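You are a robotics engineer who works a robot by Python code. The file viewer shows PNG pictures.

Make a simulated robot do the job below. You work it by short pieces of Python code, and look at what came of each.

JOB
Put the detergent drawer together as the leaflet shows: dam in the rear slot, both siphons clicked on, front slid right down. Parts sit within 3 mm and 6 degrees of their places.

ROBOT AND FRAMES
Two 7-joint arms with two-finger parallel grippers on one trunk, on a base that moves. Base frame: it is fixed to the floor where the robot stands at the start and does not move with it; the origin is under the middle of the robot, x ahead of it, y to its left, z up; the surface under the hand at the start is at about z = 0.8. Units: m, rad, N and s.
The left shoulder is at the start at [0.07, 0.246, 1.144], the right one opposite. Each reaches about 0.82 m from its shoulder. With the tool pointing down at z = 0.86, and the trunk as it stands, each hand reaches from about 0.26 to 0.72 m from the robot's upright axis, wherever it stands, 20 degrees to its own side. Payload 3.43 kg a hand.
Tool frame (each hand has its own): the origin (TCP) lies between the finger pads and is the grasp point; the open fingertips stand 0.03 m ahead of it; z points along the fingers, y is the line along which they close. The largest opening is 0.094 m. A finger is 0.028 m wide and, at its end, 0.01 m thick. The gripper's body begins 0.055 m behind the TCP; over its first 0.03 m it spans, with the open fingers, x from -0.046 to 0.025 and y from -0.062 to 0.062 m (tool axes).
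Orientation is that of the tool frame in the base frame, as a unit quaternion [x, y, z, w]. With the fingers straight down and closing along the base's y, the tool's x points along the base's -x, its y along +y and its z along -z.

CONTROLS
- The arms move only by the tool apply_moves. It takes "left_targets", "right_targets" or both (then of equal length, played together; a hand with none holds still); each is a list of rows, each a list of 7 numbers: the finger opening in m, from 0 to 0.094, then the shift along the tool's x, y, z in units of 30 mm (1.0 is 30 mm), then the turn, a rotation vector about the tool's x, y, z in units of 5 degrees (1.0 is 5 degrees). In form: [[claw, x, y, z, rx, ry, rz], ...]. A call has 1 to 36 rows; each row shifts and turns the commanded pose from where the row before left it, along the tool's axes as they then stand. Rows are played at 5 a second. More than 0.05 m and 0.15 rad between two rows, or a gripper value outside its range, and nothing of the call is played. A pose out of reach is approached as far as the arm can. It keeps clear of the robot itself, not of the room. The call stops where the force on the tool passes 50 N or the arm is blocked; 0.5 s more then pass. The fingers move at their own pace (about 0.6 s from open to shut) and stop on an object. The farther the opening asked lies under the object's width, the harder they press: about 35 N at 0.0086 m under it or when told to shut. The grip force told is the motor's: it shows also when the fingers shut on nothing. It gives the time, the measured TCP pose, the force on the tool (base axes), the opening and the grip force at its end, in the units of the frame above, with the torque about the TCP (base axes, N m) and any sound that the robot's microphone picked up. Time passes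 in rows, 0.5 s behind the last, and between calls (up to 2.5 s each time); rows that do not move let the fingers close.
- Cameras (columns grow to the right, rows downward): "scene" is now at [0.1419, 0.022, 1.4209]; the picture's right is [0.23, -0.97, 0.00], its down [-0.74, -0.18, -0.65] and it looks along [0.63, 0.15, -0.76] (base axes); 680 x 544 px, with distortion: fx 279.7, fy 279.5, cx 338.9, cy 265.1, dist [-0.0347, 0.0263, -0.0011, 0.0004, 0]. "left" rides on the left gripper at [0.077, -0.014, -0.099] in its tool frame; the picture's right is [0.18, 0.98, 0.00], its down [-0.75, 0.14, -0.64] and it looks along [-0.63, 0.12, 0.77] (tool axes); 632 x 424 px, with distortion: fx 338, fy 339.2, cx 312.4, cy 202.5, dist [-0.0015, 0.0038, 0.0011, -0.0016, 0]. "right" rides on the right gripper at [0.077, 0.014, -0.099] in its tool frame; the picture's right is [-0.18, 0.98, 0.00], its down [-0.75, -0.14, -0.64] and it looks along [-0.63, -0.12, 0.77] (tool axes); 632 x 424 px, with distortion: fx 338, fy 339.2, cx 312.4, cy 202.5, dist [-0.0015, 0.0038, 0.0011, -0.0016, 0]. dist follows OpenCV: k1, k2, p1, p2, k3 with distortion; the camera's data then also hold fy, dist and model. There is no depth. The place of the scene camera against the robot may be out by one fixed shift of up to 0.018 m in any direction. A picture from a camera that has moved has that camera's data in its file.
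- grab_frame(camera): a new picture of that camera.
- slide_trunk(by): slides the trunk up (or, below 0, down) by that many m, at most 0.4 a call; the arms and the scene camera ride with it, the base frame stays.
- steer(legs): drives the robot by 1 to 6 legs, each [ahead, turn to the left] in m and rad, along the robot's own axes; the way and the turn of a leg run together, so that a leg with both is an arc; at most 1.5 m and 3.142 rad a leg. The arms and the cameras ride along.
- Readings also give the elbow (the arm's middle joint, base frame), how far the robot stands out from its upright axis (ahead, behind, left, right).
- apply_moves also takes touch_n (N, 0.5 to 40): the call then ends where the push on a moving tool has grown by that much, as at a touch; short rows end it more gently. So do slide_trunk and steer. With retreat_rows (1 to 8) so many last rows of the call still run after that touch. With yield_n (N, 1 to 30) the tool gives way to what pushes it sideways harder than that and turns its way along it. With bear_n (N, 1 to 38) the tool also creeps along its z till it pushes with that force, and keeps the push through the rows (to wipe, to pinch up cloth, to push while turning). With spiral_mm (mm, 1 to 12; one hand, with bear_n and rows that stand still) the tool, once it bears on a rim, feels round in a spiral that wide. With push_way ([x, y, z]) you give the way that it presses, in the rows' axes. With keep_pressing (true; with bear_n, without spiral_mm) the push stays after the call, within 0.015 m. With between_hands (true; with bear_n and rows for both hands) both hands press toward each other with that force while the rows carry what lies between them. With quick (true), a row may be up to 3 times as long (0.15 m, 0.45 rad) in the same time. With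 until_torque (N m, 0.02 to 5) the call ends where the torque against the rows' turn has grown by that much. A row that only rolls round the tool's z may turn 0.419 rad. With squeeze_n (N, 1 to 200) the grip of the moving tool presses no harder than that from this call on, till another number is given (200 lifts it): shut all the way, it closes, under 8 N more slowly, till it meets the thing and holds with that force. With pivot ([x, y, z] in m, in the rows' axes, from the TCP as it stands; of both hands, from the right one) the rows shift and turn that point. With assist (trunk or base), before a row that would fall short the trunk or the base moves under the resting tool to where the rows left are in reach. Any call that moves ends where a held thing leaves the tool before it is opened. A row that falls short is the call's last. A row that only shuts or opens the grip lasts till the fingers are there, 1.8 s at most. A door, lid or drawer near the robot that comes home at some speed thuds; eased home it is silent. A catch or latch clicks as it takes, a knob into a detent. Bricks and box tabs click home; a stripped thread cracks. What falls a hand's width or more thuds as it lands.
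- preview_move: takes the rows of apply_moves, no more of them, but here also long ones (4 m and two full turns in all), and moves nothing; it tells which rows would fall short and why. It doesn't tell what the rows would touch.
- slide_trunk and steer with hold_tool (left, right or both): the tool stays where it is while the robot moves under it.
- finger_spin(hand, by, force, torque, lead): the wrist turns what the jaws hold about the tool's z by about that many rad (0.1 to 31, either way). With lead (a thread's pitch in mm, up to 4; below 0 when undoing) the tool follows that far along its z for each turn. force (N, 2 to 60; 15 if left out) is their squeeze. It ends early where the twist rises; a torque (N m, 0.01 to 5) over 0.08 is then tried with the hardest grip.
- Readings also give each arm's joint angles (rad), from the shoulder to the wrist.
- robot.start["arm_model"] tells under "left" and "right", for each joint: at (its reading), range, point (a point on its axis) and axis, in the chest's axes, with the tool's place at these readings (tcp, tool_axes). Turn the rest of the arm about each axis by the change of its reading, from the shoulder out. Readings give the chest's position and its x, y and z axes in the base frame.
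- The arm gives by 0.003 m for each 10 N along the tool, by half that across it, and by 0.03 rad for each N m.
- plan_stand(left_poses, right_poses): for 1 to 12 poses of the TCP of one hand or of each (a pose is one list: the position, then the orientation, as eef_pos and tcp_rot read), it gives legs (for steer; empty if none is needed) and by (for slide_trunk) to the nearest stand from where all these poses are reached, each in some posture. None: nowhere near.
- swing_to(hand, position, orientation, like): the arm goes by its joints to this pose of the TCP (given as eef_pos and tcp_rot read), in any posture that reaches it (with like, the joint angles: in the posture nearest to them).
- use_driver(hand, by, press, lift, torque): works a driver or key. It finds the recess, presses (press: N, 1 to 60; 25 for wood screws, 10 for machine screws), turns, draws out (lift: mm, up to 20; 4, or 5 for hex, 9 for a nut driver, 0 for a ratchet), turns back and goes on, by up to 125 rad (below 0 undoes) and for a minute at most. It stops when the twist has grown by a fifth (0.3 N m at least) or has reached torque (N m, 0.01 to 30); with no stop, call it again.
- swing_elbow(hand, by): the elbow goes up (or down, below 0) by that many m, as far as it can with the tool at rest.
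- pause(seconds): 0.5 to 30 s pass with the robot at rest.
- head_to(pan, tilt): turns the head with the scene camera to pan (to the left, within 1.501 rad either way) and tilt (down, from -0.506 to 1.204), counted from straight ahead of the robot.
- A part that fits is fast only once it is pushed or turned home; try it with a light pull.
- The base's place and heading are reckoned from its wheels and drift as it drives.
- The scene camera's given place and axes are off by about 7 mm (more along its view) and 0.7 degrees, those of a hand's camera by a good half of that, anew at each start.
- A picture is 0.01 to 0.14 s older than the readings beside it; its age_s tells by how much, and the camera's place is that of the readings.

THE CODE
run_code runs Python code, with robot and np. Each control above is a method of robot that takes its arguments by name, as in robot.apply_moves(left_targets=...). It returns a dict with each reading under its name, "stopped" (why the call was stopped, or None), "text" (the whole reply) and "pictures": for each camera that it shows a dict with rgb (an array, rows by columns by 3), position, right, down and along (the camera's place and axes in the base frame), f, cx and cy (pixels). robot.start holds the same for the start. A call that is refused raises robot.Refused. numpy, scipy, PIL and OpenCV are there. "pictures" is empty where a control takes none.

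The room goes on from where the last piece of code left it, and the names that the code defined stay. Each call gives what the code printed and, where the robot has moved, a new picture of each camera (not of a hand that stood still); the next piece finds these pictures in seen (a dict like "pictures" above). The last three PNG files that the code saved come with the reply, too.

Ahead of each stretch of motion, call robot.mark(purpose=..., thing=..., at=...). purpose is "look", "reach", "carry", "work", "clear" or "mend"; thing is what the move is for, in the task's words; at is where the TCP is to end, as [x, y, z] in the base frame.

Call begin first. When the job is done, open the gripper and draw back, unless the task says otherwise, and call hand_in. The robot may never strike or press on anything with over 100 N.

Request:
begin()

```text
The code runs in /workdir/runs/start0.
time_s: 0.0
left_eef_pos: [0.4277, 0.2315, 1.0744]
left_tcp_rot: [0.0, 1.0, 0.0, 0.0]
left_force: [-0.2, -0.2, 0.8]
left_torque: [0.01, -0.01, 0.0]
left_width: 0.0941
left_gripper_force: 0.1
left_joint angles: [2.955, 0.417, 0.264, 2.046, -0.166, -1.262, 0.82]
left_elbow: [0.1483, 0.3584, 1.4026]
right_eef_pos: [0.405, -0.126, 1.1163]
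right_tcp_rot: [0.0, 1.0, 0.0, 0.0]
right_force: [-0.1, 0.1, 0.0]
right_torque: [0.01, -0.03, 0.02]
right_width: 0.0941
right_gripper_force: 0.1
right_joint angles: [2.478, 0.691, 1.079, 1.991, 1.695, 1.761, -2.599]
right_elbow: [0.2273, -0.4113, 1.3255]
trunk travel left (down, up): [-0.724, 0.116]
robot x, y, heading: [-0.0004, 0.0026, -0.003]
stands out: [0.488, 0.272, 0.427, 0.485]
chest position: [0.0011, -0.0001, 1.1443]
chest axes: [[1.0, 0.0, -0.0001], [0.0, 1.0, 0.0], [0.0001, 0.0, 1.0]]
head pan, tilt: [0.236, 0.866]
at 0 s; pictures: scene, right, left
```

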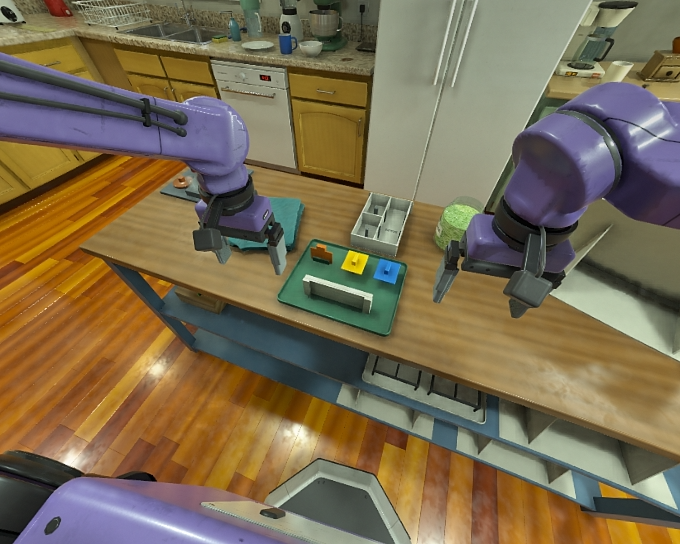

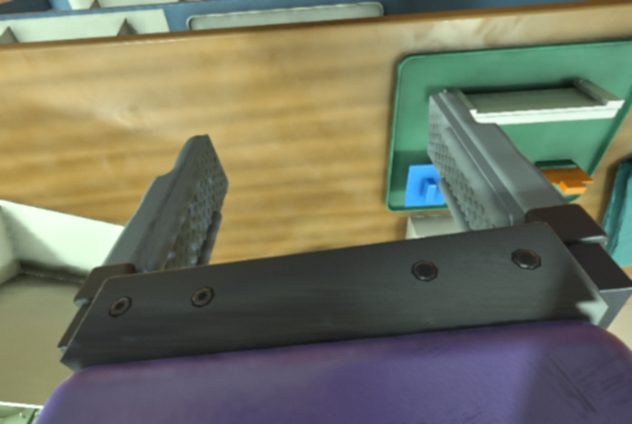

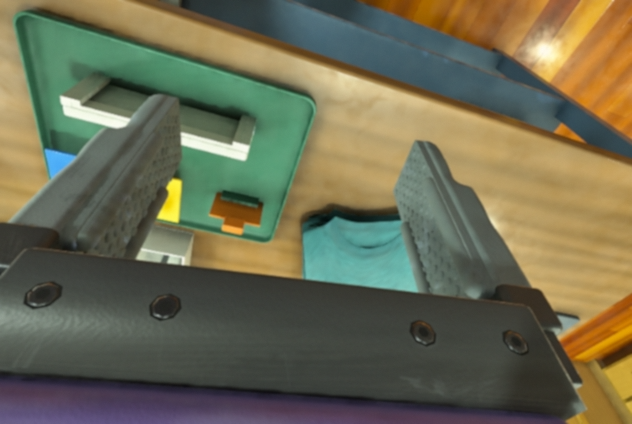

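```python
from PIL import Image
import cv2
print(robot.start.keys())
P=robot.start['pictures']
for k,v in P.items():
    print(k,{a:(b if a!='rgb' else b.shape) for a,b in v.items()})
def crop(pic,box,s,name):
    im=Image.fromarray(pic['rgb'] if isinstance(pic,dict) else pic).crop(box)
    im=im.resize((int(im.width*s),int(im.height*s)),Image.BICUBIC); im.save(name)
crop(P['scene'],(260,170,440,350),6,'a.png')
crop(P['scene'],(0,0,680,544),2,'b.png')
print(robot.start['arm_model'])
print([m for m in dir(robot) if not m.startswith('_')])
```

```text
dict_keys(['stopped', 'text', 'time_s', 'left_eef_pos', 'left_tcp_rot', 'left_force', 'left_torque', 'left_width', 'left_gripper_force', 'left_joint angles', 'left_elbow', 'right_eef_pos', 'right_tcp_rot', 'right_force', 'right_torque', 'right_width', 'right_gripper_force', 'right_joint angles', 'right_elbow', 'trunk travel left (down, up)', 'robot x, y, heading', 'stands out', 'chest position', 'chest axes', 'head pan, tilt', 'pictures', 'arm_model'])
scene {'position': array([0.1419, 0.022 , 1.4209]), 'right': array([ 0.2335, -0.9724,  0.    ]), 'down': array([-0.7408, -0.1779, -0.6477]), 'along': array([ 0.6298,  0.1512, -0.7619]), 'f': 279.7, 'cx': 338.9, 'cy': 265.1, 'fy': 279.5, 'dist': array([-0.0347,  0.0263, -0.0011,  0.0004,  0.    ]), 'model': 'radial', 'age_s': 0.123, 'rgb': (544, 680, 3)}
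right {'position': array([ 0.329 , -0.1123,  1.2155]), 'right': array([ 0.1843,  0.9828, -0.0011]), 'down': array([ 0.7523, -0.1403,  0.6437]), 'along': array([ 0.6325, -0.1195, -0.7653]), 'f': 338.0, 'cx': 312.4, 'cy': 202.5, 'fy': 339.2, 'dist': array([-0.0015,  0.0038,  0.0011, -0.0016,  0.    ]), 'model': 'radial', 'age_s': 0.112, 'rgb': (424, 632, 3)}
left {'position': array([0.3497, 0.2162, 1.1742]), 'right': array([-0.1846,  0.9828,  0.0011]), 'down': array([0.7538, 0.1409, 0.6418]), 'along': array([ 0.6306,  0.1192, -0.7669]), 'f': 338.0, 'cx': 312.4, 'cy': 202.5, 'fy': 339.2, 'dist': array([-0.0015,  0.0038,  0.0011, -0.0016,  0.    ]), 'model': 'radial', 'age_s': 0.11, 'rgb': (424, 632, 3)}
{'left': {'at': [2.95449, 0.41731, 0.26407, 2.04553, -0.16563, -1.2617, 0.82048], 'range': [[-1.15192, 2.96706], [-0.40143, 2.56563], [-2.56563, 2.56563], [0.03491, 2.51327], [-2.86234, 2.86234], [-2.86234, 2.86234], [-3.00197, 3.00197]], 'point': [[0.0699, 0.1771, 0.0001], [0.0699, 0.2463, 0.0001], [0.0846, 0.2815, 0.0781], [0.1478, 0.3566, 0.2579], [0.2492, 0.3215, 0.2295], [0.4274, 0.2311, 0.1208], [0.4275, 0.2311, 0.0658]], 'axis': [[0.0, -1.0, 0.0], [-0.9826, 0.0, 0.1859], [-0.1699, -0.4053, -0.8982], [0.1837, 0.8825, -0.433], [-0.7835, 0.3974, 0.4777], [-0.6335, -0.5908, 0.4996], [-0.0007, -0.0001, 1.0]], 'slides': [False, False, False, False, False, False, False], 'tcp': [0.4276, 0.2311, -0.0692], 'tool_axes': [[-1.0, -0.0006, -0.0007], [-0.0006, 1.0, 0.0001], [0.0007, 0.0001, -1.0]]}, 'right': {'at': [2.47784, 0.69098, 1.07914, 1.99055, 1.69506, 1.76016, -2.59827], 'range': [[-1.15192, 2.96706], [-0.40143, 2.56563], [-2.56563, 2.56563], [0.03491, 2.51327], [-2.86234, 2.86234], [-2.86234, 2.86234], [-3.00197, 3.00197]], 'point': [[0.0699, -0.1771, 0.0001], [0.0699, -0.2463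, 0.0001], [0.1111, -0.3017, 0.0528], [0.2286, -0.4107, 0.1803], [0.2996, -0.3255, 0.187], [0.4047, -0.1254, 0.1622], [0.4047, -0.1254, 0.1072]], 'axis': [[0.0, -1.0, 0.0], [0.7878, 0.0, -0.616], [0.4747, -0.6373, 0.607], [-0.5091, 0.3638, 0.78], [0.4622, 0.8801, -0.1088], [-0.4473, 0.7414, -0.5002], [0.0003, 0.0001, -1.0]], 'slides': [False, False, False, False, False, False, False], 'tcp': [0.4048, -0.1254, -0.0278], 'tool_axes': [[-1.0, 0.0004, -0.0003], [0.0004, 1.0, 0.0001], [0.0003, 0.0001, -1.0]]}}
['Refused', 'start']
at 0 s; pictures: a.png, b.png
```

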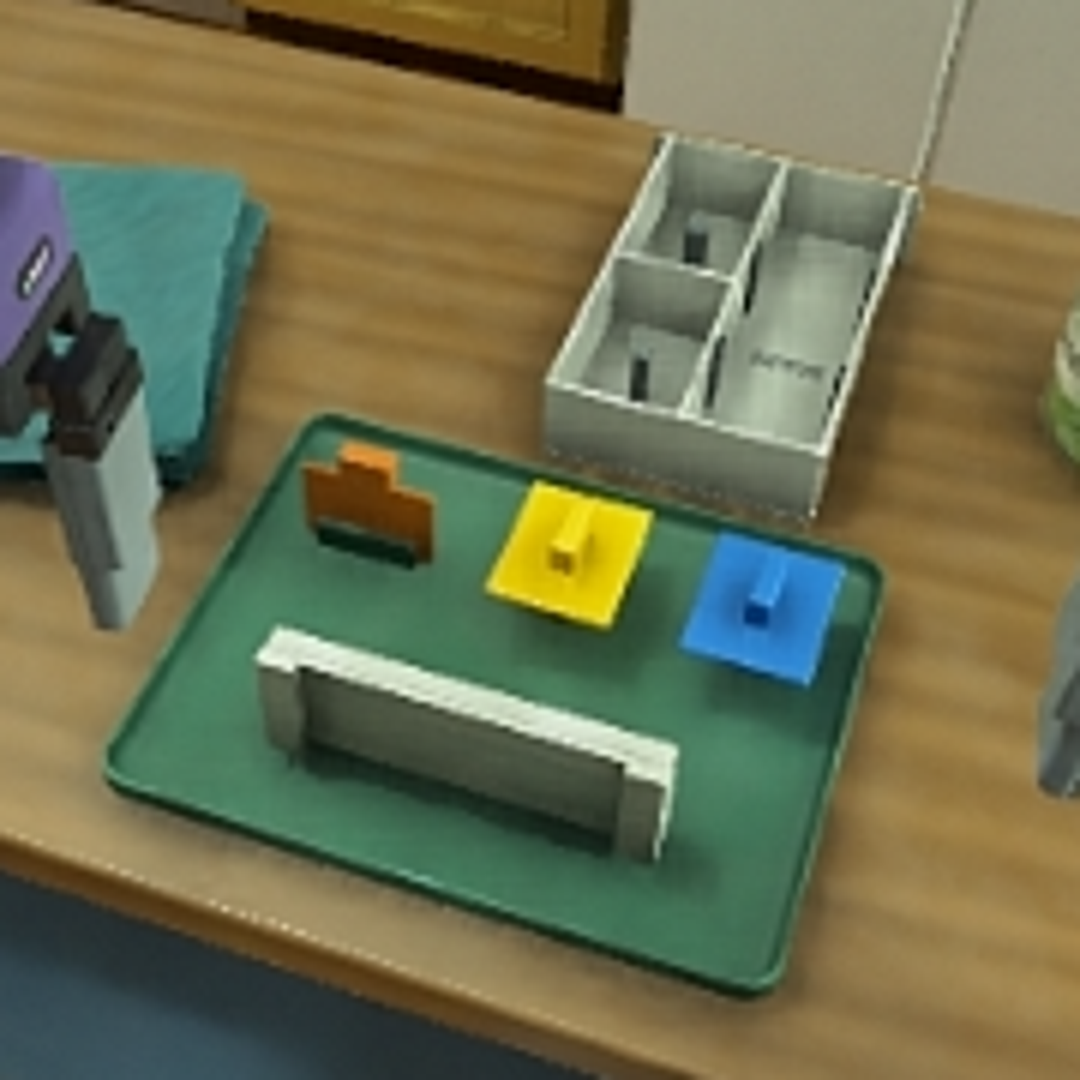

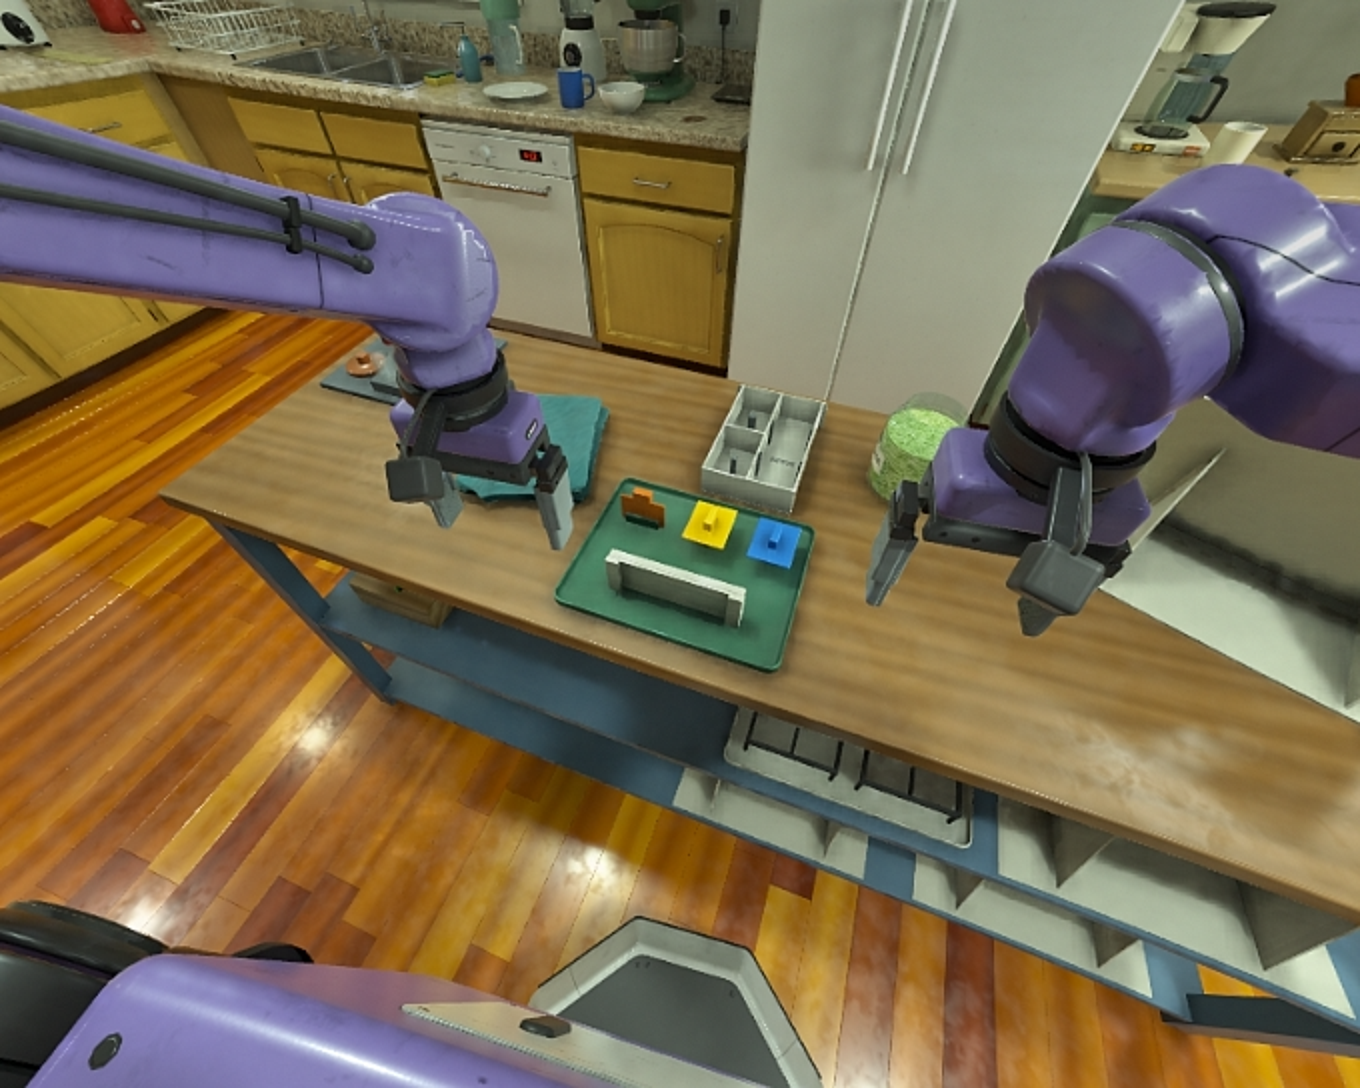

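```python
crop(P['scene'],(140,140,320,290),6,'a.png')
crop(P['scene'],(420,160,680,380),4.5,'b.png')
crop(P['right'],(0,0,632,424),2,'c.png')
def ray(pic,u,v):
    K=np.array([[pic['f'],0,pic['cx']],[0,pic['fy'],pic['cy']],[0,0,1]])
    p=cv2.undistortPoints(np.array([[[u,v]]],float),K,np.array(pic['dist']))[0,0]
    d=p[0]*pic['right']+p[1]*pic['down']+pic['along']
    return d/np.linalg.norm(d)
def hit(pic,u,v,z):
    d=ray(pic,u,v); return pic['position']+d*(z-pic['position'][2])/d[2]
def proj(pic,X):
    X=np.atleast_2d(np.array(X,float))-pic['position']
    Xc=np.c_[X@pic['right'],X@pic['down'],X@pic['along']]
    K=np.array([[pic['f'],0,pic['cx']],[0,pic['fy'],pic['cy']],[0,0,1]])
    return cv2.projectPoints(Xc,np.zeros(3),np.zeros(3),K,np.array(pic['dist']))[0][:,0]
s=P['scene']
for n,(u,v) in dict(trayNL=(278,299),trayNR=(388,336),trayFR=(407,264),trayFL=(313,239),drNL=(351,245),drNR=(395,257),card=(161,191),jar=(455,245),tub=(550,293),tabNL=(81,247),tabF=(370,190)).items():
    print(n,hit(s,u,v,0.8).round(3))
```

```text
trayNL [0.503 0.274 0.8  ]
trayNR [ 0.465 -0.022  0.8  ]
trayFR [ 0.706 -0.048  0.8  ]
trayFL [0.742 0.25  0.8  ]
drNL [0.744 0.128 0.8  ]
drNR [ 0.725 -0.01   0.8  ]
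card [0.857 0.891 0.8  ]
jar [ 0.82  -0.188  0.8  ]
tub [ 0.692 -0.435  0.8  ]
tabNL [0.538 0.944 0.8  ]
tabF [1.046 0.118 0.8  ]
at 0 s; pictures: a.png, b.png, c.png
```

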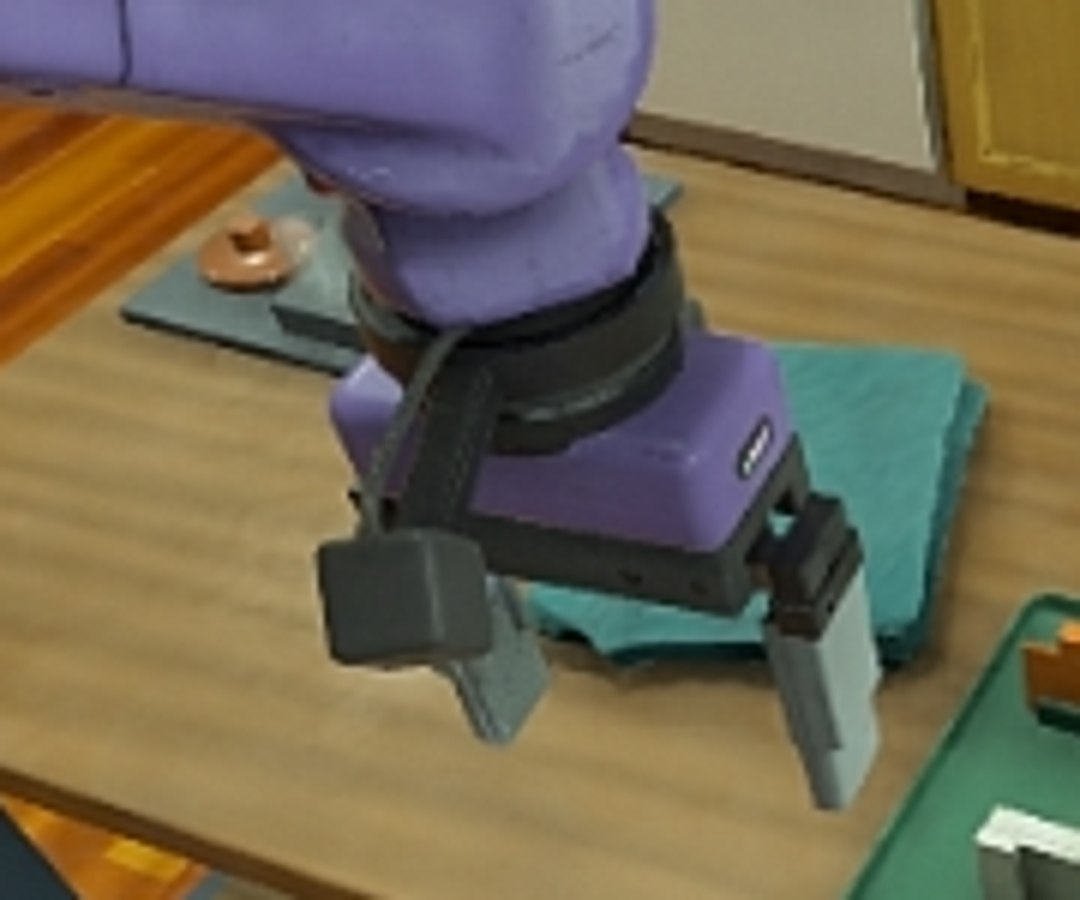

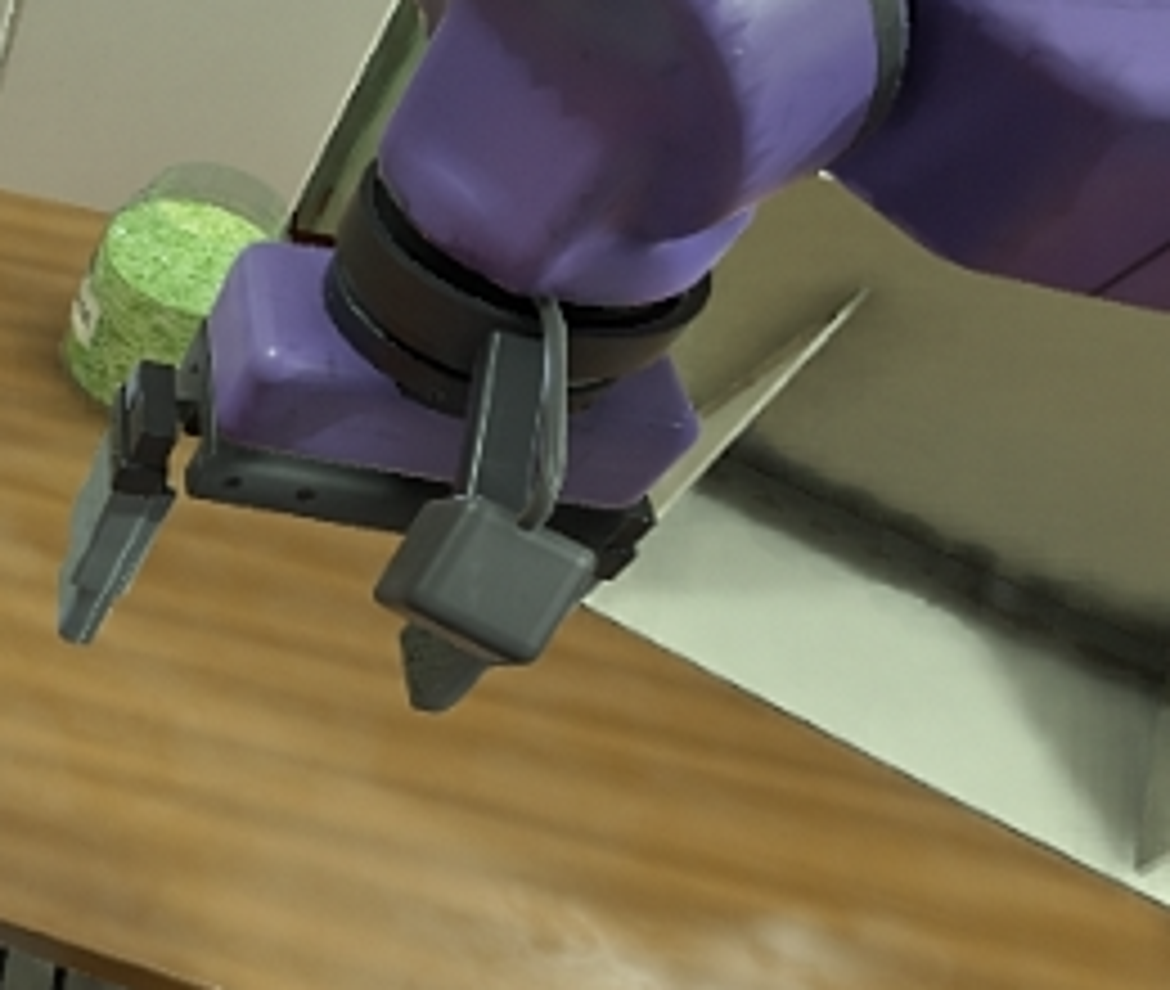

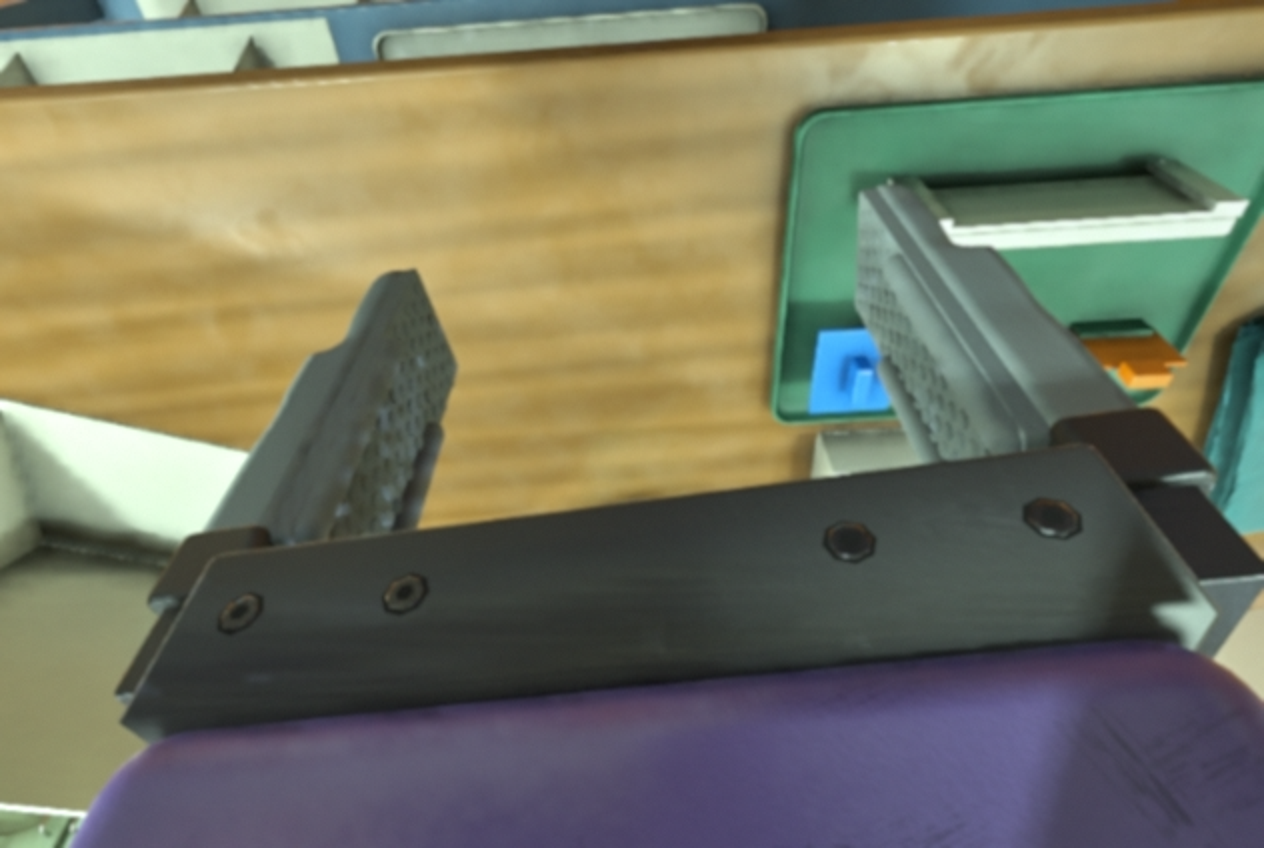

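```python
def tri(obs):
    A=np.zeros((3,3));b=np.zeros(3)
    for pic,u,v in obs:
        d=ray(pic,u,v);M=np.eye(3)-np.outer(d,d);A+=M;b+=M@pic['position']
    X=np.linalg.solve(A,b)
    return X,[np.round(proj(p,X)[0]-[u,v],1) for p,u,v in obs]
def grab(cam,n=6):
    ps=[robot.grab_frame(camera=cam)['pictures'][cam] for i in range(n)]
    p=dict(ps[-1]); p['rgb']=np.mean([q['rgb'].astype(float) for q in ps],0).round().astype(np.uint8); return p
S0=grab('scene');L0=grab('left');R0=grab('right')
crop(S0,(335,180,425,270),12,'a.png')
crop(L0,(0,0,330,270),4,'b.png')
crop(R0,(370,30,632,250),5,'c.png')
for n,(u,v) in dict(e1=(81,247),e2=(340,337),e3=(679,452)).items(): print(n,hit(S0,u,v,0.8).round(3))
for z in (0.1,0.2,0.3,0.4): print(z,hit(S0,319,459,z).round(3),hit(S0,375,474,z).round(3), hit(S0,340,403,z).round(3),hit(S0,590,509,z).round(3))
print(hit(S0,193,350,0))
```

```text
e1 [0.538 0.944 0.8  ]
e2 [0.436 0.09  0.8  ]
e3 [ 0.363 -0.564  0.8  ]
0.1 [0.242 0.127 0.1  ] [ 0.246 -0.095  0.1  ] [0.461 0.094 0.1  ] [ 0.337 -0.845  0.1  ]
0.2 [0.234 0.119 0.2  ] [ 0.238 -0.086  0.2  ] [0.437 0.088 0.2  ] [ 0.322 -0.779  0.2  ]
0.3 [0.227 0.111 0.3  ] [ 0.23  -0.077  0.3  ] [0.413 0.083 0.3  ] [ 0.307 -0.714  0.3  ]
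0.4 [0.219 0.103 0.4  ] [ 0.222 -0.068  0.4  ] [0.389 0.077 0.4  ] [ 0.292 -0.648  0.4  ]
[0.55442902 0.92279298 0.        ]
at 0 s; pictures: a.png, b.png, c.png
```

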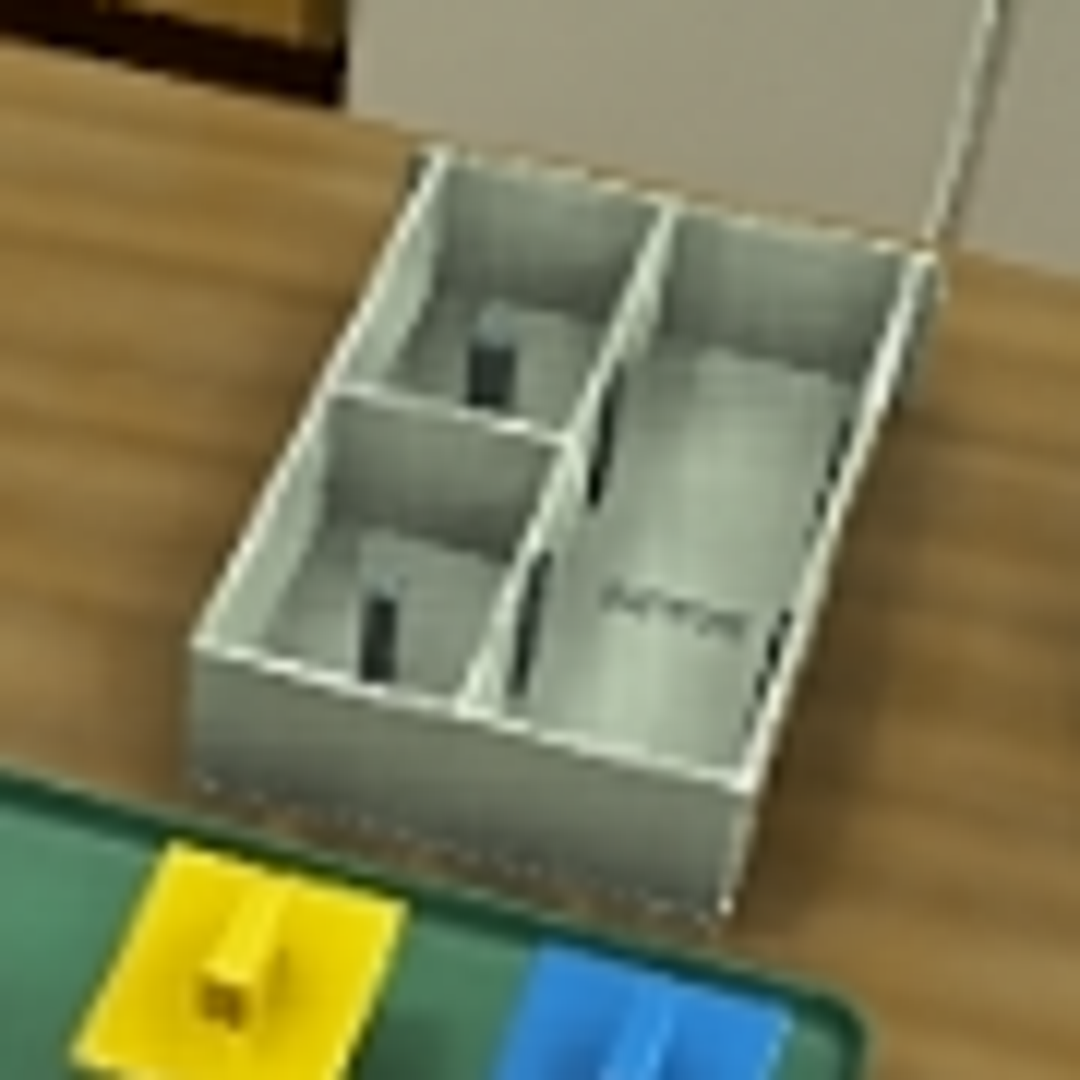

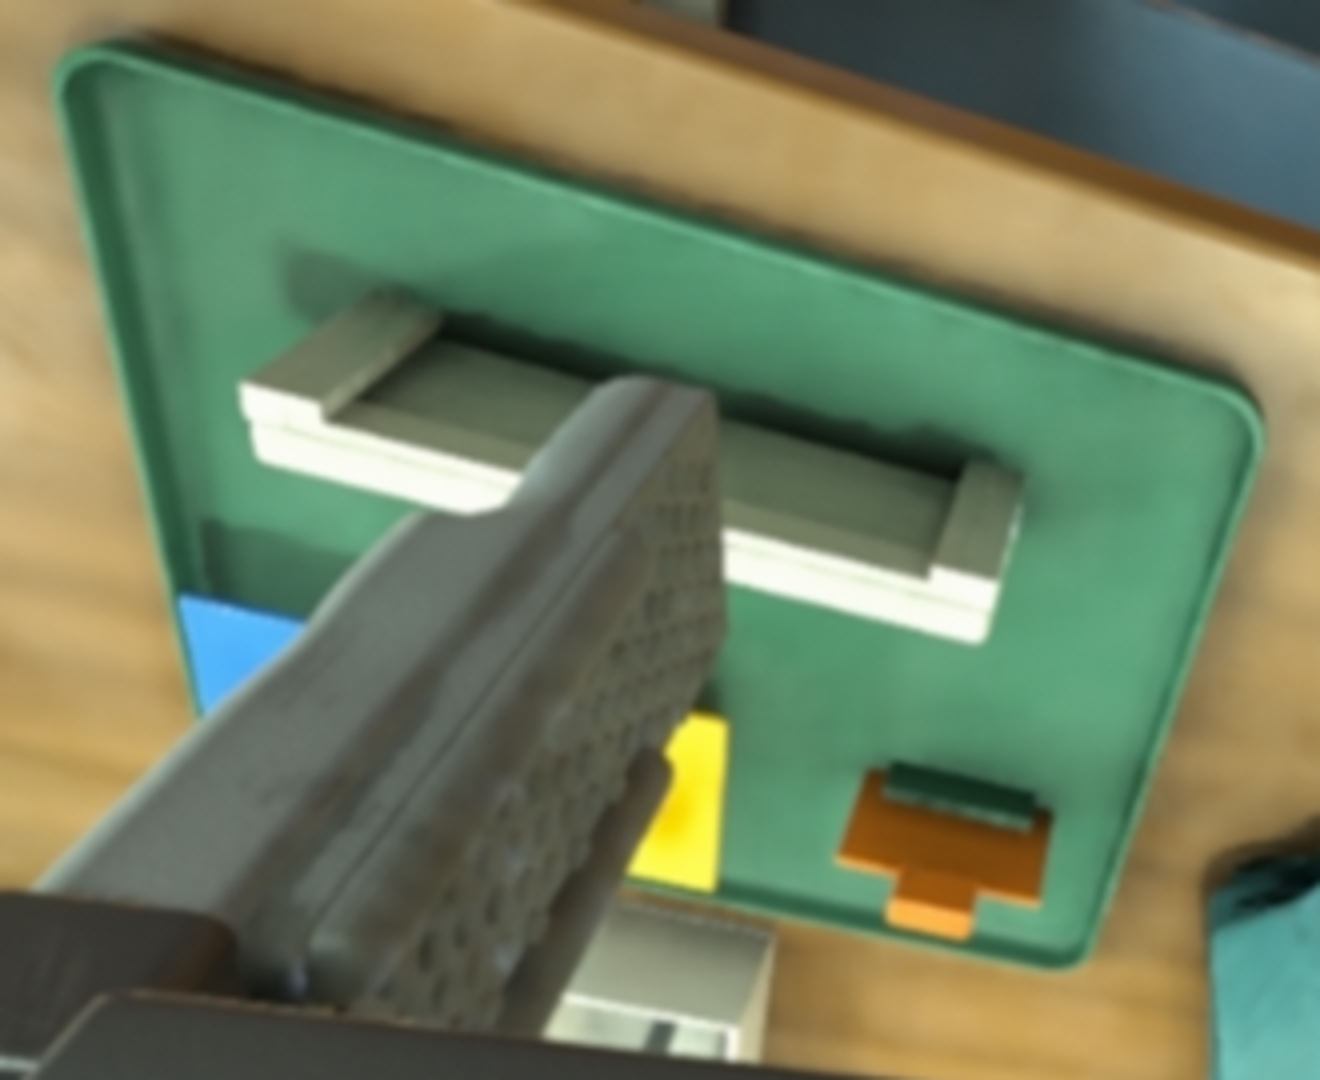

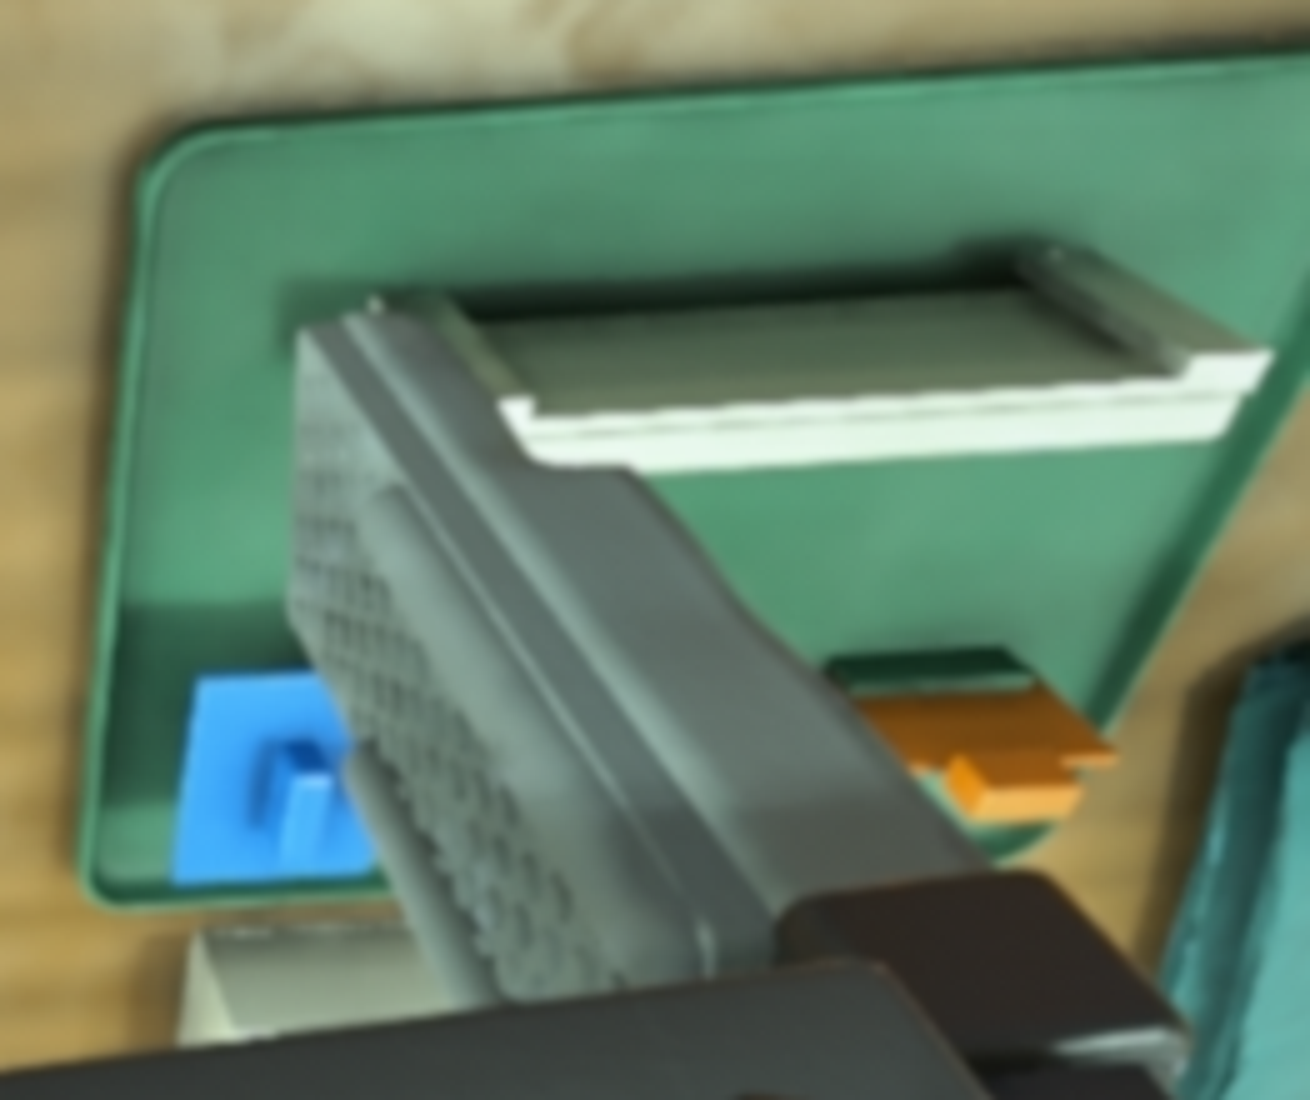

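```python
def cp(pic,x0,y0,s): return lambda X,Y:(pic,x0+X/s-0.5,y0+Y/s-0.5)
cs=cp(S0,260,170,6); cl=cp(L0,0,0,4); cr=cp(R0,370,30,5); cs2=cp(S0,335,180,12)
pts=dict(fLN=[cs(257,660),cl(998,580),cr(1273,351)],fLF=[cs(278,628),cl(985,643),cr(1222,435)],fRN=[cs(668,783),cl(240,382),cr(500,400)],fRF=[cs(679,746),cl(255,458)],
 fLNb=[cs(266,741),cl(1020,477),cr(1085,250)],fRNb=[cs(655,861),cl(378,292)],
 damL=[cs(303,463),cl(1042,905),cr(1117,760)],damR=[cs(436,500),cl(836,860),cr(912,770)],
 blueRN=[cs(808,686),cl(180,596),cr(197,678)],blueRF=[cs(845,563),cr(172,884)],yelLN=[cs(485,592),cl(728,718)],yelLF=[cs(535,481),cl(716,890)],
 drNLtop=[cs2(194,642),cl(737,1030)],drNLbot=[cs2(198,785),cl(775,928)],drNRbot=[cs2(728,915),cr(200,932)])
for k,o in pts.items():
    X,e=tri(o);print(k,X.round(4),e)
print(hit(S0,260,167,0.0),hit(S0,360,186,0.0))
for n,c in dict(FL=(420,150),FR=(935,260),NL=(194,642),NR=(750,785)).items(): print(n,hit(*cs2(*c),0.85).round(3))
```

```text
fLN [0.5326 0.1936 0.8717] [array([5.9, 0.1]), array([ 8.1, -0.5]), array([ 9.3, -2.7])]
fLF [0.5523 0.1912 0.8705] [array([ 5.8, -0.2]), array([ 7.7, -1.1]), array([ 8.7, -2.4])]
fRN [0.5055 0.0251 0.8848] [array([ 3.9, -1.1]), array([ 5.6, -1.1]), array([ 5.3, -3.4])]
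fRF [0.5116 0.0313 0.901 ] [array([ 0.5, -1.6]), array([ 0.9, -4.4])]
fLNb [0.5331 0.1929 0.8121] [array([6.7, 0.2]), array([ 8.4, -0.9]), array([ 9.5, -2.3])]
fRNb [0.496  0.0324 0.8425] [array([ 0.7, -1.6]), array([ 1.2, -4.2])]
damL [0.6602 0.2141 0.8545] [array([5.5, 0.2]), array([ 6.5, -1.2]), array([ 7.7, -0.7])]
damR [0.6406 0.1489 0.8677] [array([ 4.2, -0.2]), array([ 4.8, -1.1]), array([ 5.8, -1.2])]
blueRN [ 0.5874 -0.0274  0.8543] [array([ 5. , -0.7]), array([ 5.1, -1.9]), array([ 6.7, -2. ])]
blueRF [ 0.7199 -0.0298  0.7842] [array([ 0.1, -0.4]), array([-0.1, -0.8])]
yelLN [0.5747 0.1219 0.8898] [array([ 0.2, -0.8]), array([ 0.3, -2. ])]
yelLF [0.6384 0.1149 0.8908] [array([ 0. , -0.2]), array([-0. , -0.6])]
drNLtop [0.6896 0.1207 0.9002] [array([0. , 0.3]), array([0. , 0.6])]
drNLbot [0.6937 0.1191 0.8517] [array([0., 0.]), array([-0.,  0.])]
drNRbot [ 0.7786 -0.0131  0.7497] [array([ 0. , -0.1]), array([-0. , -0.2])]
[2.33882175 1.32667049 0.        ] [2.24882454 0.33690545 0.        ]
FL [0.961 0.11  0.85 ]
FR [ 0.944 -0.038  0.85 ]
NL [0.744 0.131 0.85 ]
NR [ 0.726 -0.008  0.85 ]
at 0 s; pictures: none, as the robot has not moved
```

```python
for k,o in pts.items():
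    if len(o)==3:
        X,e=tri(o[1:]);print(k,X.round(4),e, (hit(*o[0],X[2])-X).round(4))
from scipy.spatial.transform import Rotation as Rot
def down(yaw_deg,tilt_deg=0):
    # tool down, turned by yaw about base z; tilt: fingers lean forward (about the tool's y)
    return Rot.from_euler('z',yaw_deg,degrees=True)*Rot.from_euler('y',180-tilt_deg,degrees=True)
for hand in('left','right'):
  for yaw,tilt in((-7,0),(-7,30),(-7,45),(83,0),(-97,0)):
    q=down(yaw,tilt).as_quat().tolist()
    try:
        r=robot.plan_stand(**{hand+'_poses':[[0.955,0.055,0.88]+q,[0.955,0.055,0.96]+q]})
        print(hand,yaw,tilt,r['text'])
    except Exception as e: print(hand,yaw,tilt,e)
```

```text
fLN [0.5345 0.1854 0.8715] [array([ 0. , -0.3]), array([-0. ,  0.3])] [-0.005   0.0226  0.    ]
fLF [0.5544 0.1832 0.8704] [array([ 0. , -0.6]), array([-0. ,  0.6])] [-0.006   0.0219  0.    ]
fRN [0.5079 0.02   0.8848] [array([-0. ,  0.5]), array([-0.1, -0.4])] [-0.0074  0.0134  0.    ]
fLNb [0.5353 0.1834 0.8115] [array([ 0.1, -0.8]), array([-0.1,  0.8])] [-0.0053  0.027   0.    ]
damL [0.6621 0.2058 0.8541] [array([ 0.1, -1.2]), array([0.3, 1.2])] [-0.0044  0.0238  0.    ]
damR [0.6431 0.1431 0.867 ] [array([ 0. , -0.7]), array([0.1, 0.6])] [-0.0053  0.0167  0.    ]
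blueRN [ 0.5919 -0.0352  0.8516] [array([ 0.1, -0.8]), array([0.1, 0.7])] [-0.0073  0.0196  0.    ]
left -7 0 legs: [[0.15, 0.0], [0.0, -1.047]]
by: 0.0
left -7 30 legs: [[0.15, 0.0], [0.0, -1.047]]
by: 0.0
left -7 45 legs: [[0.0, -0.464], [0.1677, 0.0], [0.0, -0.059]]
by: 0.0
left 83 0 legs: [[0.15, 0.0], [0.0, -1.047]]
by: 0.0
left -97 0 legs: [[0.15, 0.0], [0.0, -1.047]]
by: 0.0
right -7 0 legs: [[0.0, 0.464], [0.1677, 0.0], [0.0, 0.583]]
by: 0.0
right -7 30 legs: [[0.15, 0.0], [0.0, 1.047]]
by: 0.0
right -7 45 legs: [[0.0, 0.785], [0.2121, 0.0], [0.0, -0.262]]
by: -0.1
right 83 0 legs: [[0.0, 0.464], [0.1677, 0.0], [0.0, 0.583]]
by: 0.0
right -97 0 legs: [[0.0, 0.464], [0.1677, 0.0], [0.0, 0.583]]
by: 0.0
at 0 s; pictures: scene
```

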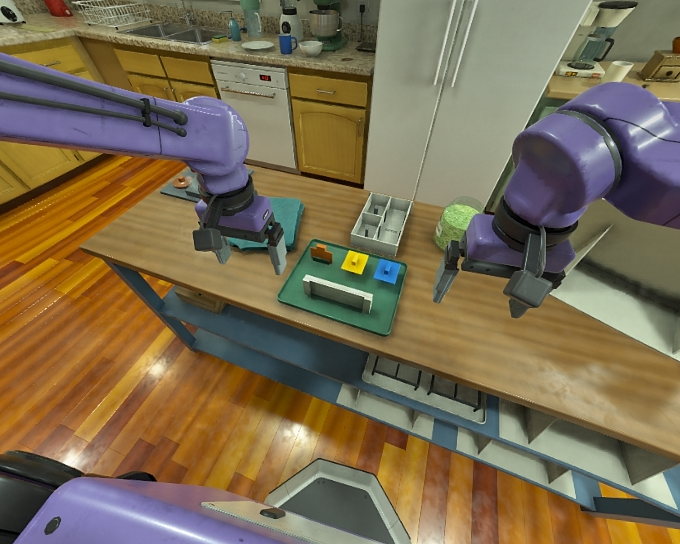

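```python
off=np.array([-0.006,0.02,0])
A=dict(dam=hit(*cs(369,455),0.878)-off,yel=hit(*cs(573,528),0.872)-off,blue=hit(*cs(767,577),0.872)-off,front=hit(*cs(470,695),0.877)-off,
 pN=hit(*cs2(380,590),0.84)-off,pF=hit(*cs2(492,330),0.84)-off,slot=hit(*cs2(655,595),0.85)-off,fr=hit(*cs2(672,200),0.85)-off)
for k,v in A.items(): print(k,v.round(3))
for hand in('left','right'):
  for y2 in (83,-97):
    qa=down(-7).as_quat().tolist();qb=down(y2).as_quat().tolist()
    ps=[]
    for k,q in(('dam',qb),('slot',qb),('yel',qa),('blue',qa),('pN',qa),('pF',qa),('front',qb),('fr',qb)):
        ps.append([A[k][0]+(0.01 if k=='fr' else 0),A[k][1],0.89]+q)
    ps.append([A['fr'][0]+0.01,A['fr'][1],0.99]+qb);ps.append([A['front'][0],A['front'][1],0.99]+qb)
    try:
        r=robot.plan_stand(**{hand+'_poses':ps}); print(hand,y2,r['text'])
    except Exception as e: print(hand,y2,e)
```

```text
dam [0.654 0.173 0.878]
yel [0.637 0.076 0.872]
blue [ 0.629 -0.011  0.872]
front [0.535 0.098 0.877]
pN [0.79 0.07 0.84]
pF [0.902 0.058 0.84 ]
slot [0.794 0.002 0.85 ]
fr [0.96  0.017 0.85 ]
left 83 legs: None
by: None
left -97 legs: None
by: None
right 83 legs: [[0.0, -0.464], [0.1677, 0.0], [0.0, 1.511]]
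by: 0.0
right -97 legs: [[0.0, -0.464], [0.1677, 0.0], [0.0, 1.511]]
by: 0.0
at 0 s; pictures: scene
```

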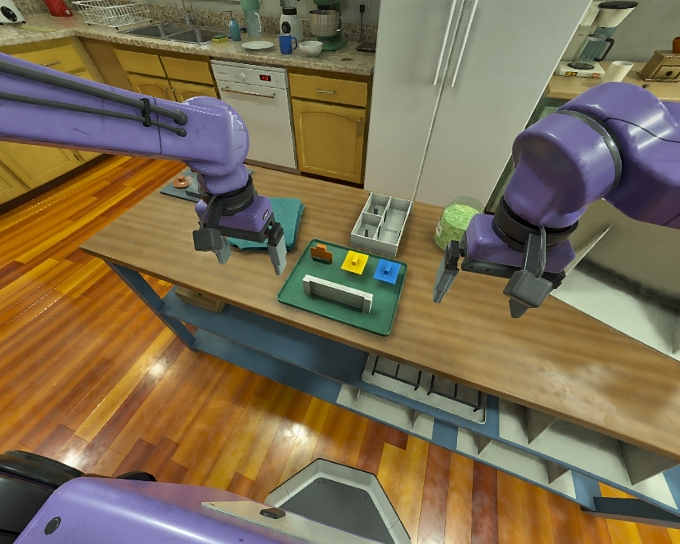

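```python
AM=robot.start['arm_model']
from scipy.optimize import least_squares
def fk(hand,q):
    m=AM[hand];R=np.eye(3);t=np.zeros(3);pp=[]
    for i in range(7):
        p=np.array(m['point'][i]);a=np.array(m['axis'][i]);a=a/np.linalg.norm(a)
        pp.append(R@p+t)
        Ri=cv2.Rodrigues(a*(q[i]-m['at'][i]))[0]
        t=R@(p-Ri@p)+t;R=R@Ri
    return R@np.array(m['tcp'])+t,R@np.array(m['tool_axes']).T,np.array(pp)
def chest(st): # x,y,heading,z
    return Rot.from_euler('z',st[2]).as_matrix(),np.array([st[0],st[1],st[3]])
def ik(hand,st,p,R,q0,w=1e-3):
    Rc,tc=chest(st);pl=Rc.T@(np.array(p)-tc);Rl=Rc.T@R.as_matrix()
    rg=np.array(AM[hand]['range']);q0=np.clip(q0,rg[:,0]+0.031,rg[:,1]-0.031)
    def f(q):
        a,B,_=fk(hand,q);return np.r_[(a-pl),0.3*cv2.Rodrigues(B@Rl.T)[0].ravel(),w*(q-q0)]
    r=least_squares(f,q0,bounds=(rg[:,0]+0.03,rg[:,1]-0.03),max_nfev=60)
    pp=fk(hand,r.x)[2]
    return r.x,np.linalg.norm(r.fun[:6]),Rc@pp[3]+tc
m=AM['right'];pp=np.array(m['point']);print(np.linalg.norm(pp[3]-pp[1]),np.linalg.norm(pp[5]-pp[3]),np.linalg.norm(pp[5]-pp[1]))
for q4 in(0.035,0.3,0.5,2.5):
    q=np.array(m['at']);q[3]=q4;x=fk('right',q)[2];print(q4,np.linalg.norm(x[5]-x[1]))
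for st in ([0.15,-0.075,1.047,1.144],[0.15,0,1.047,1.144],[0.16,0,0.9,1.2]):
 for y2 in (83,-97):
  q=np.array(m['at']);print(st,y2)
  for k,y,z in(('dam',y2,.9),('slot',y2,.9),('yel',-7,.89),('pN',-7,.89),('blue',-7,.89),('pF',-7,.89),('front',y2,.89),('fr',y2,.97),('fr',y2,.89)):
    q,e,el=ik('right',st,[A[k][0]+(0.01 if k=='fr' else 0),A[k][1],z],down(y),q)
    print('  ',k,q.round(2),round(e,4),el.round(2))
```

```text
0.29100702740655593 0.33576019716458355 0.3911320237464583
0.035 0.6248868584283606
0.3 0.6258304344740188
0.5 0.6193089990295502
2.5 0.25655259273559955
[0.15, -0.075, 1.047, 1.144] 83
   dam [ 2.43  0.8   0.32  2.03  1.57  1.01 -2.97] 0.0337 [ 0.65 -0.1   1.28]
   slot [ 2.78  0.66 -0.5   2.15  1.57  0.43 -2.97] 0.0946 [ 0.61 -0.14  1.34]
   yel [ 2.72  0.46 -0.2   2.24  2.25  0.56 -1.81] 0.0 [ 0.58 -0.09  1.37]
   pN [ 2.59  0.71 -0.24  1.74  2.24  0.86 -2.29] 0.0 [ 0.64 -0.12  1.31]
   blue [ 2.88  0.42 -0.49  2.45  2.3   0.4  -1.96] 0.0 [ 0.56 -0.12  1.39]
   pF [ 2.3   0.77 -0.17  1.23  2.42  1.08 -2.71] 0.0 [ 0.66 -0.09  1.26]
   front [ 2.67  0.51  0.12  2.42  1.82  0.65 -2.75] 0.0 [ 0.59 -0.08  1.36]
   fr [ 2.68  0.66 -0.5   1.81  1.57  0.34 -2.97] 0.1869 [ 0.62 -0.13  1.33]
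   fr [ 2.48  0.74 -0.42  1.71  1.57  0.3  -2.97] 0.1641 [ 0.65 -0.11  1.29]
[0.15, -0.075, 1.047, 1.144] -97
   dam [ 2.04  1.13  0.87  1.93  1.24  1.48 -0.12] 0.0 [ 0.69 -0.14  1.19]
   slot [ 2.01  1.74  1.03  1.86  0.91  1.8  -0.82] 0.0 [ 0.64 -0.3   1.12]
   yel [ 1.96  1.55  0.97  2.24  0.93  1.68 -1.78] 0.0 [ 0.67 -0.25  1.14]
   pN [ 1.96  1.49  0.98  1.74  1.08  1.64 -2.22] 0.0 [ 0.67 -0.24  1.15]
   blue [ 1.83  1.95  1.11  2.45  0.77  1.81 -2.01] 0.0 [ 0.6  -0.34  1.11]
   pF [ 1.7   1.32  1.22  1.23  1.19  1.63 -2.57] 0.0 [ 0.68 -0.19  1.15]
   front [1.54 1.36 1.36 2.42 0.87 1.7  0.15] 0.0 [ 0.68 -0.2   1.14]
   fr [ 1.74  1.24  1.36  0.86  1.03  1.91 -1.4 ] 0.0 [ 0.69 -0.17  1.16]
   fr [ 1.54  1.22  1.37  0.83  1.22  1.67 -1.31] 0.0 [ 0.69 -0.16  1.13]
[0.15, 0, 1.047, 1.144] 83
   dam [ 2.71  0.81 -0.01  2.23  1.57  0.89 -2.97] 0.0319 [ 0.64 -0.07  1.31]
   slot [ 2.8   0.57 -0.75  2.23  1.57  0.17 -2.97] 0.0952 [ 0.6  -0.06  1.36]
   yel [ 2.86  0.44 -0.46  2.4   2.31  0.43 -1.97] 0.0 [ 0.56 -0.05  1.38]
   pN [ 2.78  0.72 -0.5   1.87  2.29  0.77 -2.41] 0.0 [ 0.62 -0.08  1.33]
   blue [ 2.94  0.4  -0.79  2.48  2.6   0.33 -2.47] 0.014 [ 0.55 -0.07  1.39]
   pF [ 2.45  0.75 -0.45  1.36  2.61  0.98 -2.88] 0.0 [ 0.65 -0.04  1.28]
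   front [ 2.76  0.48 -0.11  2.48  1.96  0.55 -2.97] 0.0353 [ 0.58 -0.02  1.37]
   fr [ 2.71  0.61 -0.72  1.87  1.57  0.15 -2.97] 0.1858 [ 0.61 -0.05  1.34]
   fr [ 2.54  0.72 -0.63  1.77  1.57  0.13 -2.97] 0.1616 [ 0.64 -0.05  1.3 ]
[0.15, 0, 1.047, 1.144] -97
   dam [ 2.15  1.45  0.8   2.15  1.03  1.64 -0.22] 0.0 [ 0.67 -0.15  1.16]
   slot [ 1.89  1.97  1.19  1.94  0.83  1.86 -1.  ] 0.0 [ 0.6  -0.27  1.11]
   yel [ 1.72  1.88  1.2   2.4   0.83  1.75 -1.97] 0.0 [ 0.61 -0.26  1.12]
   pN [ 1.75  1.74  1.23  1.87  0.97  1.71 -2.36] 0.0 [ 0.64 -0.23  1.13]
   blue [ 1.5   2.21  1.36  2.48  0.9   1.66 -2.19] 0.014 [ 0.54 -0.32  1.15]
   pF [ 1.55  1.54  1.41  1.36  1.1   1.67 -2.65] 0.0 [ 0.67 -0.17  1.14]
   front [ 1.48  1.58  1.37  2.48  0.88  1.71 -0.01] 0.0352 [ 0.66 -0.19  1.14]
   fr [ 1.72  1.44  1.45  0.99  0.94  1.95 -1.49] 0.0 [ 0.68 -0.15  1.15]
   fr [ 1.59  1.42  1.32  0.96  1.21  1.66 -1.37] 0.0 [ 0.68 -0.14  1.14]
[0.16, 0, 0.9, 1.2] 83
   dam [ 2.29  0.7   0.32  2.04  1.57  0.84 -2.97] 0.0175 [ 0.65 -0.06  1.33]
   slot [ 2.54  0.62 -0.42  2.09  1.57  0.26 -2.97] 0.0762 [ 0.63 -0.09  1.37]
   yel [ 2.5   0.33 -0.17  2.27  2.34  0.27 -1.8 ] 0.0 [ 0.59 -0.01  1.4 ]
   pN [ 2.4   0.65 -0.17  1.76  2.32  0.67 -2.32] 0.0 [ 0.65 -0.07  1.35]
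   blue [ 2.58  0.36 -0.44  2.43  2.49  0.08 -2.07] 0.0 [ 0.59 -0.04  1.41]
   pF [ 2.13  0.68 -0.12  1.24  2.56  0.93 -2.78] 0.0 [ 0.67 -0.05  1.29]
   front [ 2.45  0.44  0.14  2.46  1.41  0.5  -2.39] 0.0 [ 0.61 -0.02  1.38]
   fr [ 2.48  0.62 -0.41  1.78  1.57  0.22 -2.97] 0.1699 [ 0.64 -0.08  1.36]
   fr [ 2.27  0.69 -0.31  1.65  1.57  0.19 -2.97] 0.1505 [ 0.66 -0.07  1.32]
[0.16, 0, 0.9, 1.2] -97
   dam [ 1.87  1.09  0.91  1.99  1.15  1.36 -0.07] 0.0 [ 0.68 -0.13  1.23]
   slot [ 1.86  1.65  0.99  1.85  1.01  1.54 -0.78] 0.0 [ 0.63 -0.27  1.18]
   yel [ 1.82  1.5   0.91  2.27  0.88  1.48 -1.74] 0.0 [ 0.65 -0.24  1.19]
   pN [ 1.83  1.4   0.95  1.76  1.14  1.42 -2.18] 0.0 [ 0.66 -0.22  1.2 ]
   blue [ 1.67  1.9   1.03  2.43  0.74  1.56 -1.99] 0.0 [ 0.57 -0.33  1.18]
   pF [ 1.56  1.24  1.23  1.24  1.27  1.46 -2.56] 0.0 [ 0.68 -0.17  1.19]
   front [1.32 1.33 1.35 2.46 0.7  1.59 0.16] 0.0 [ 0.67 -0.2   1.17]
   fr [ 1.53  1.19  1.49  0.91  1.08  1.77 -1.38] 0.0 [ 0.68 -0.15  1.19]
   fr [ 1.41  1.11  1.38  0.81  1.31  1.52 -1.32] 0.0 [ 0.68 -0.13  1.17]
at 0 s; pictures: none, as the robot has not moved
```

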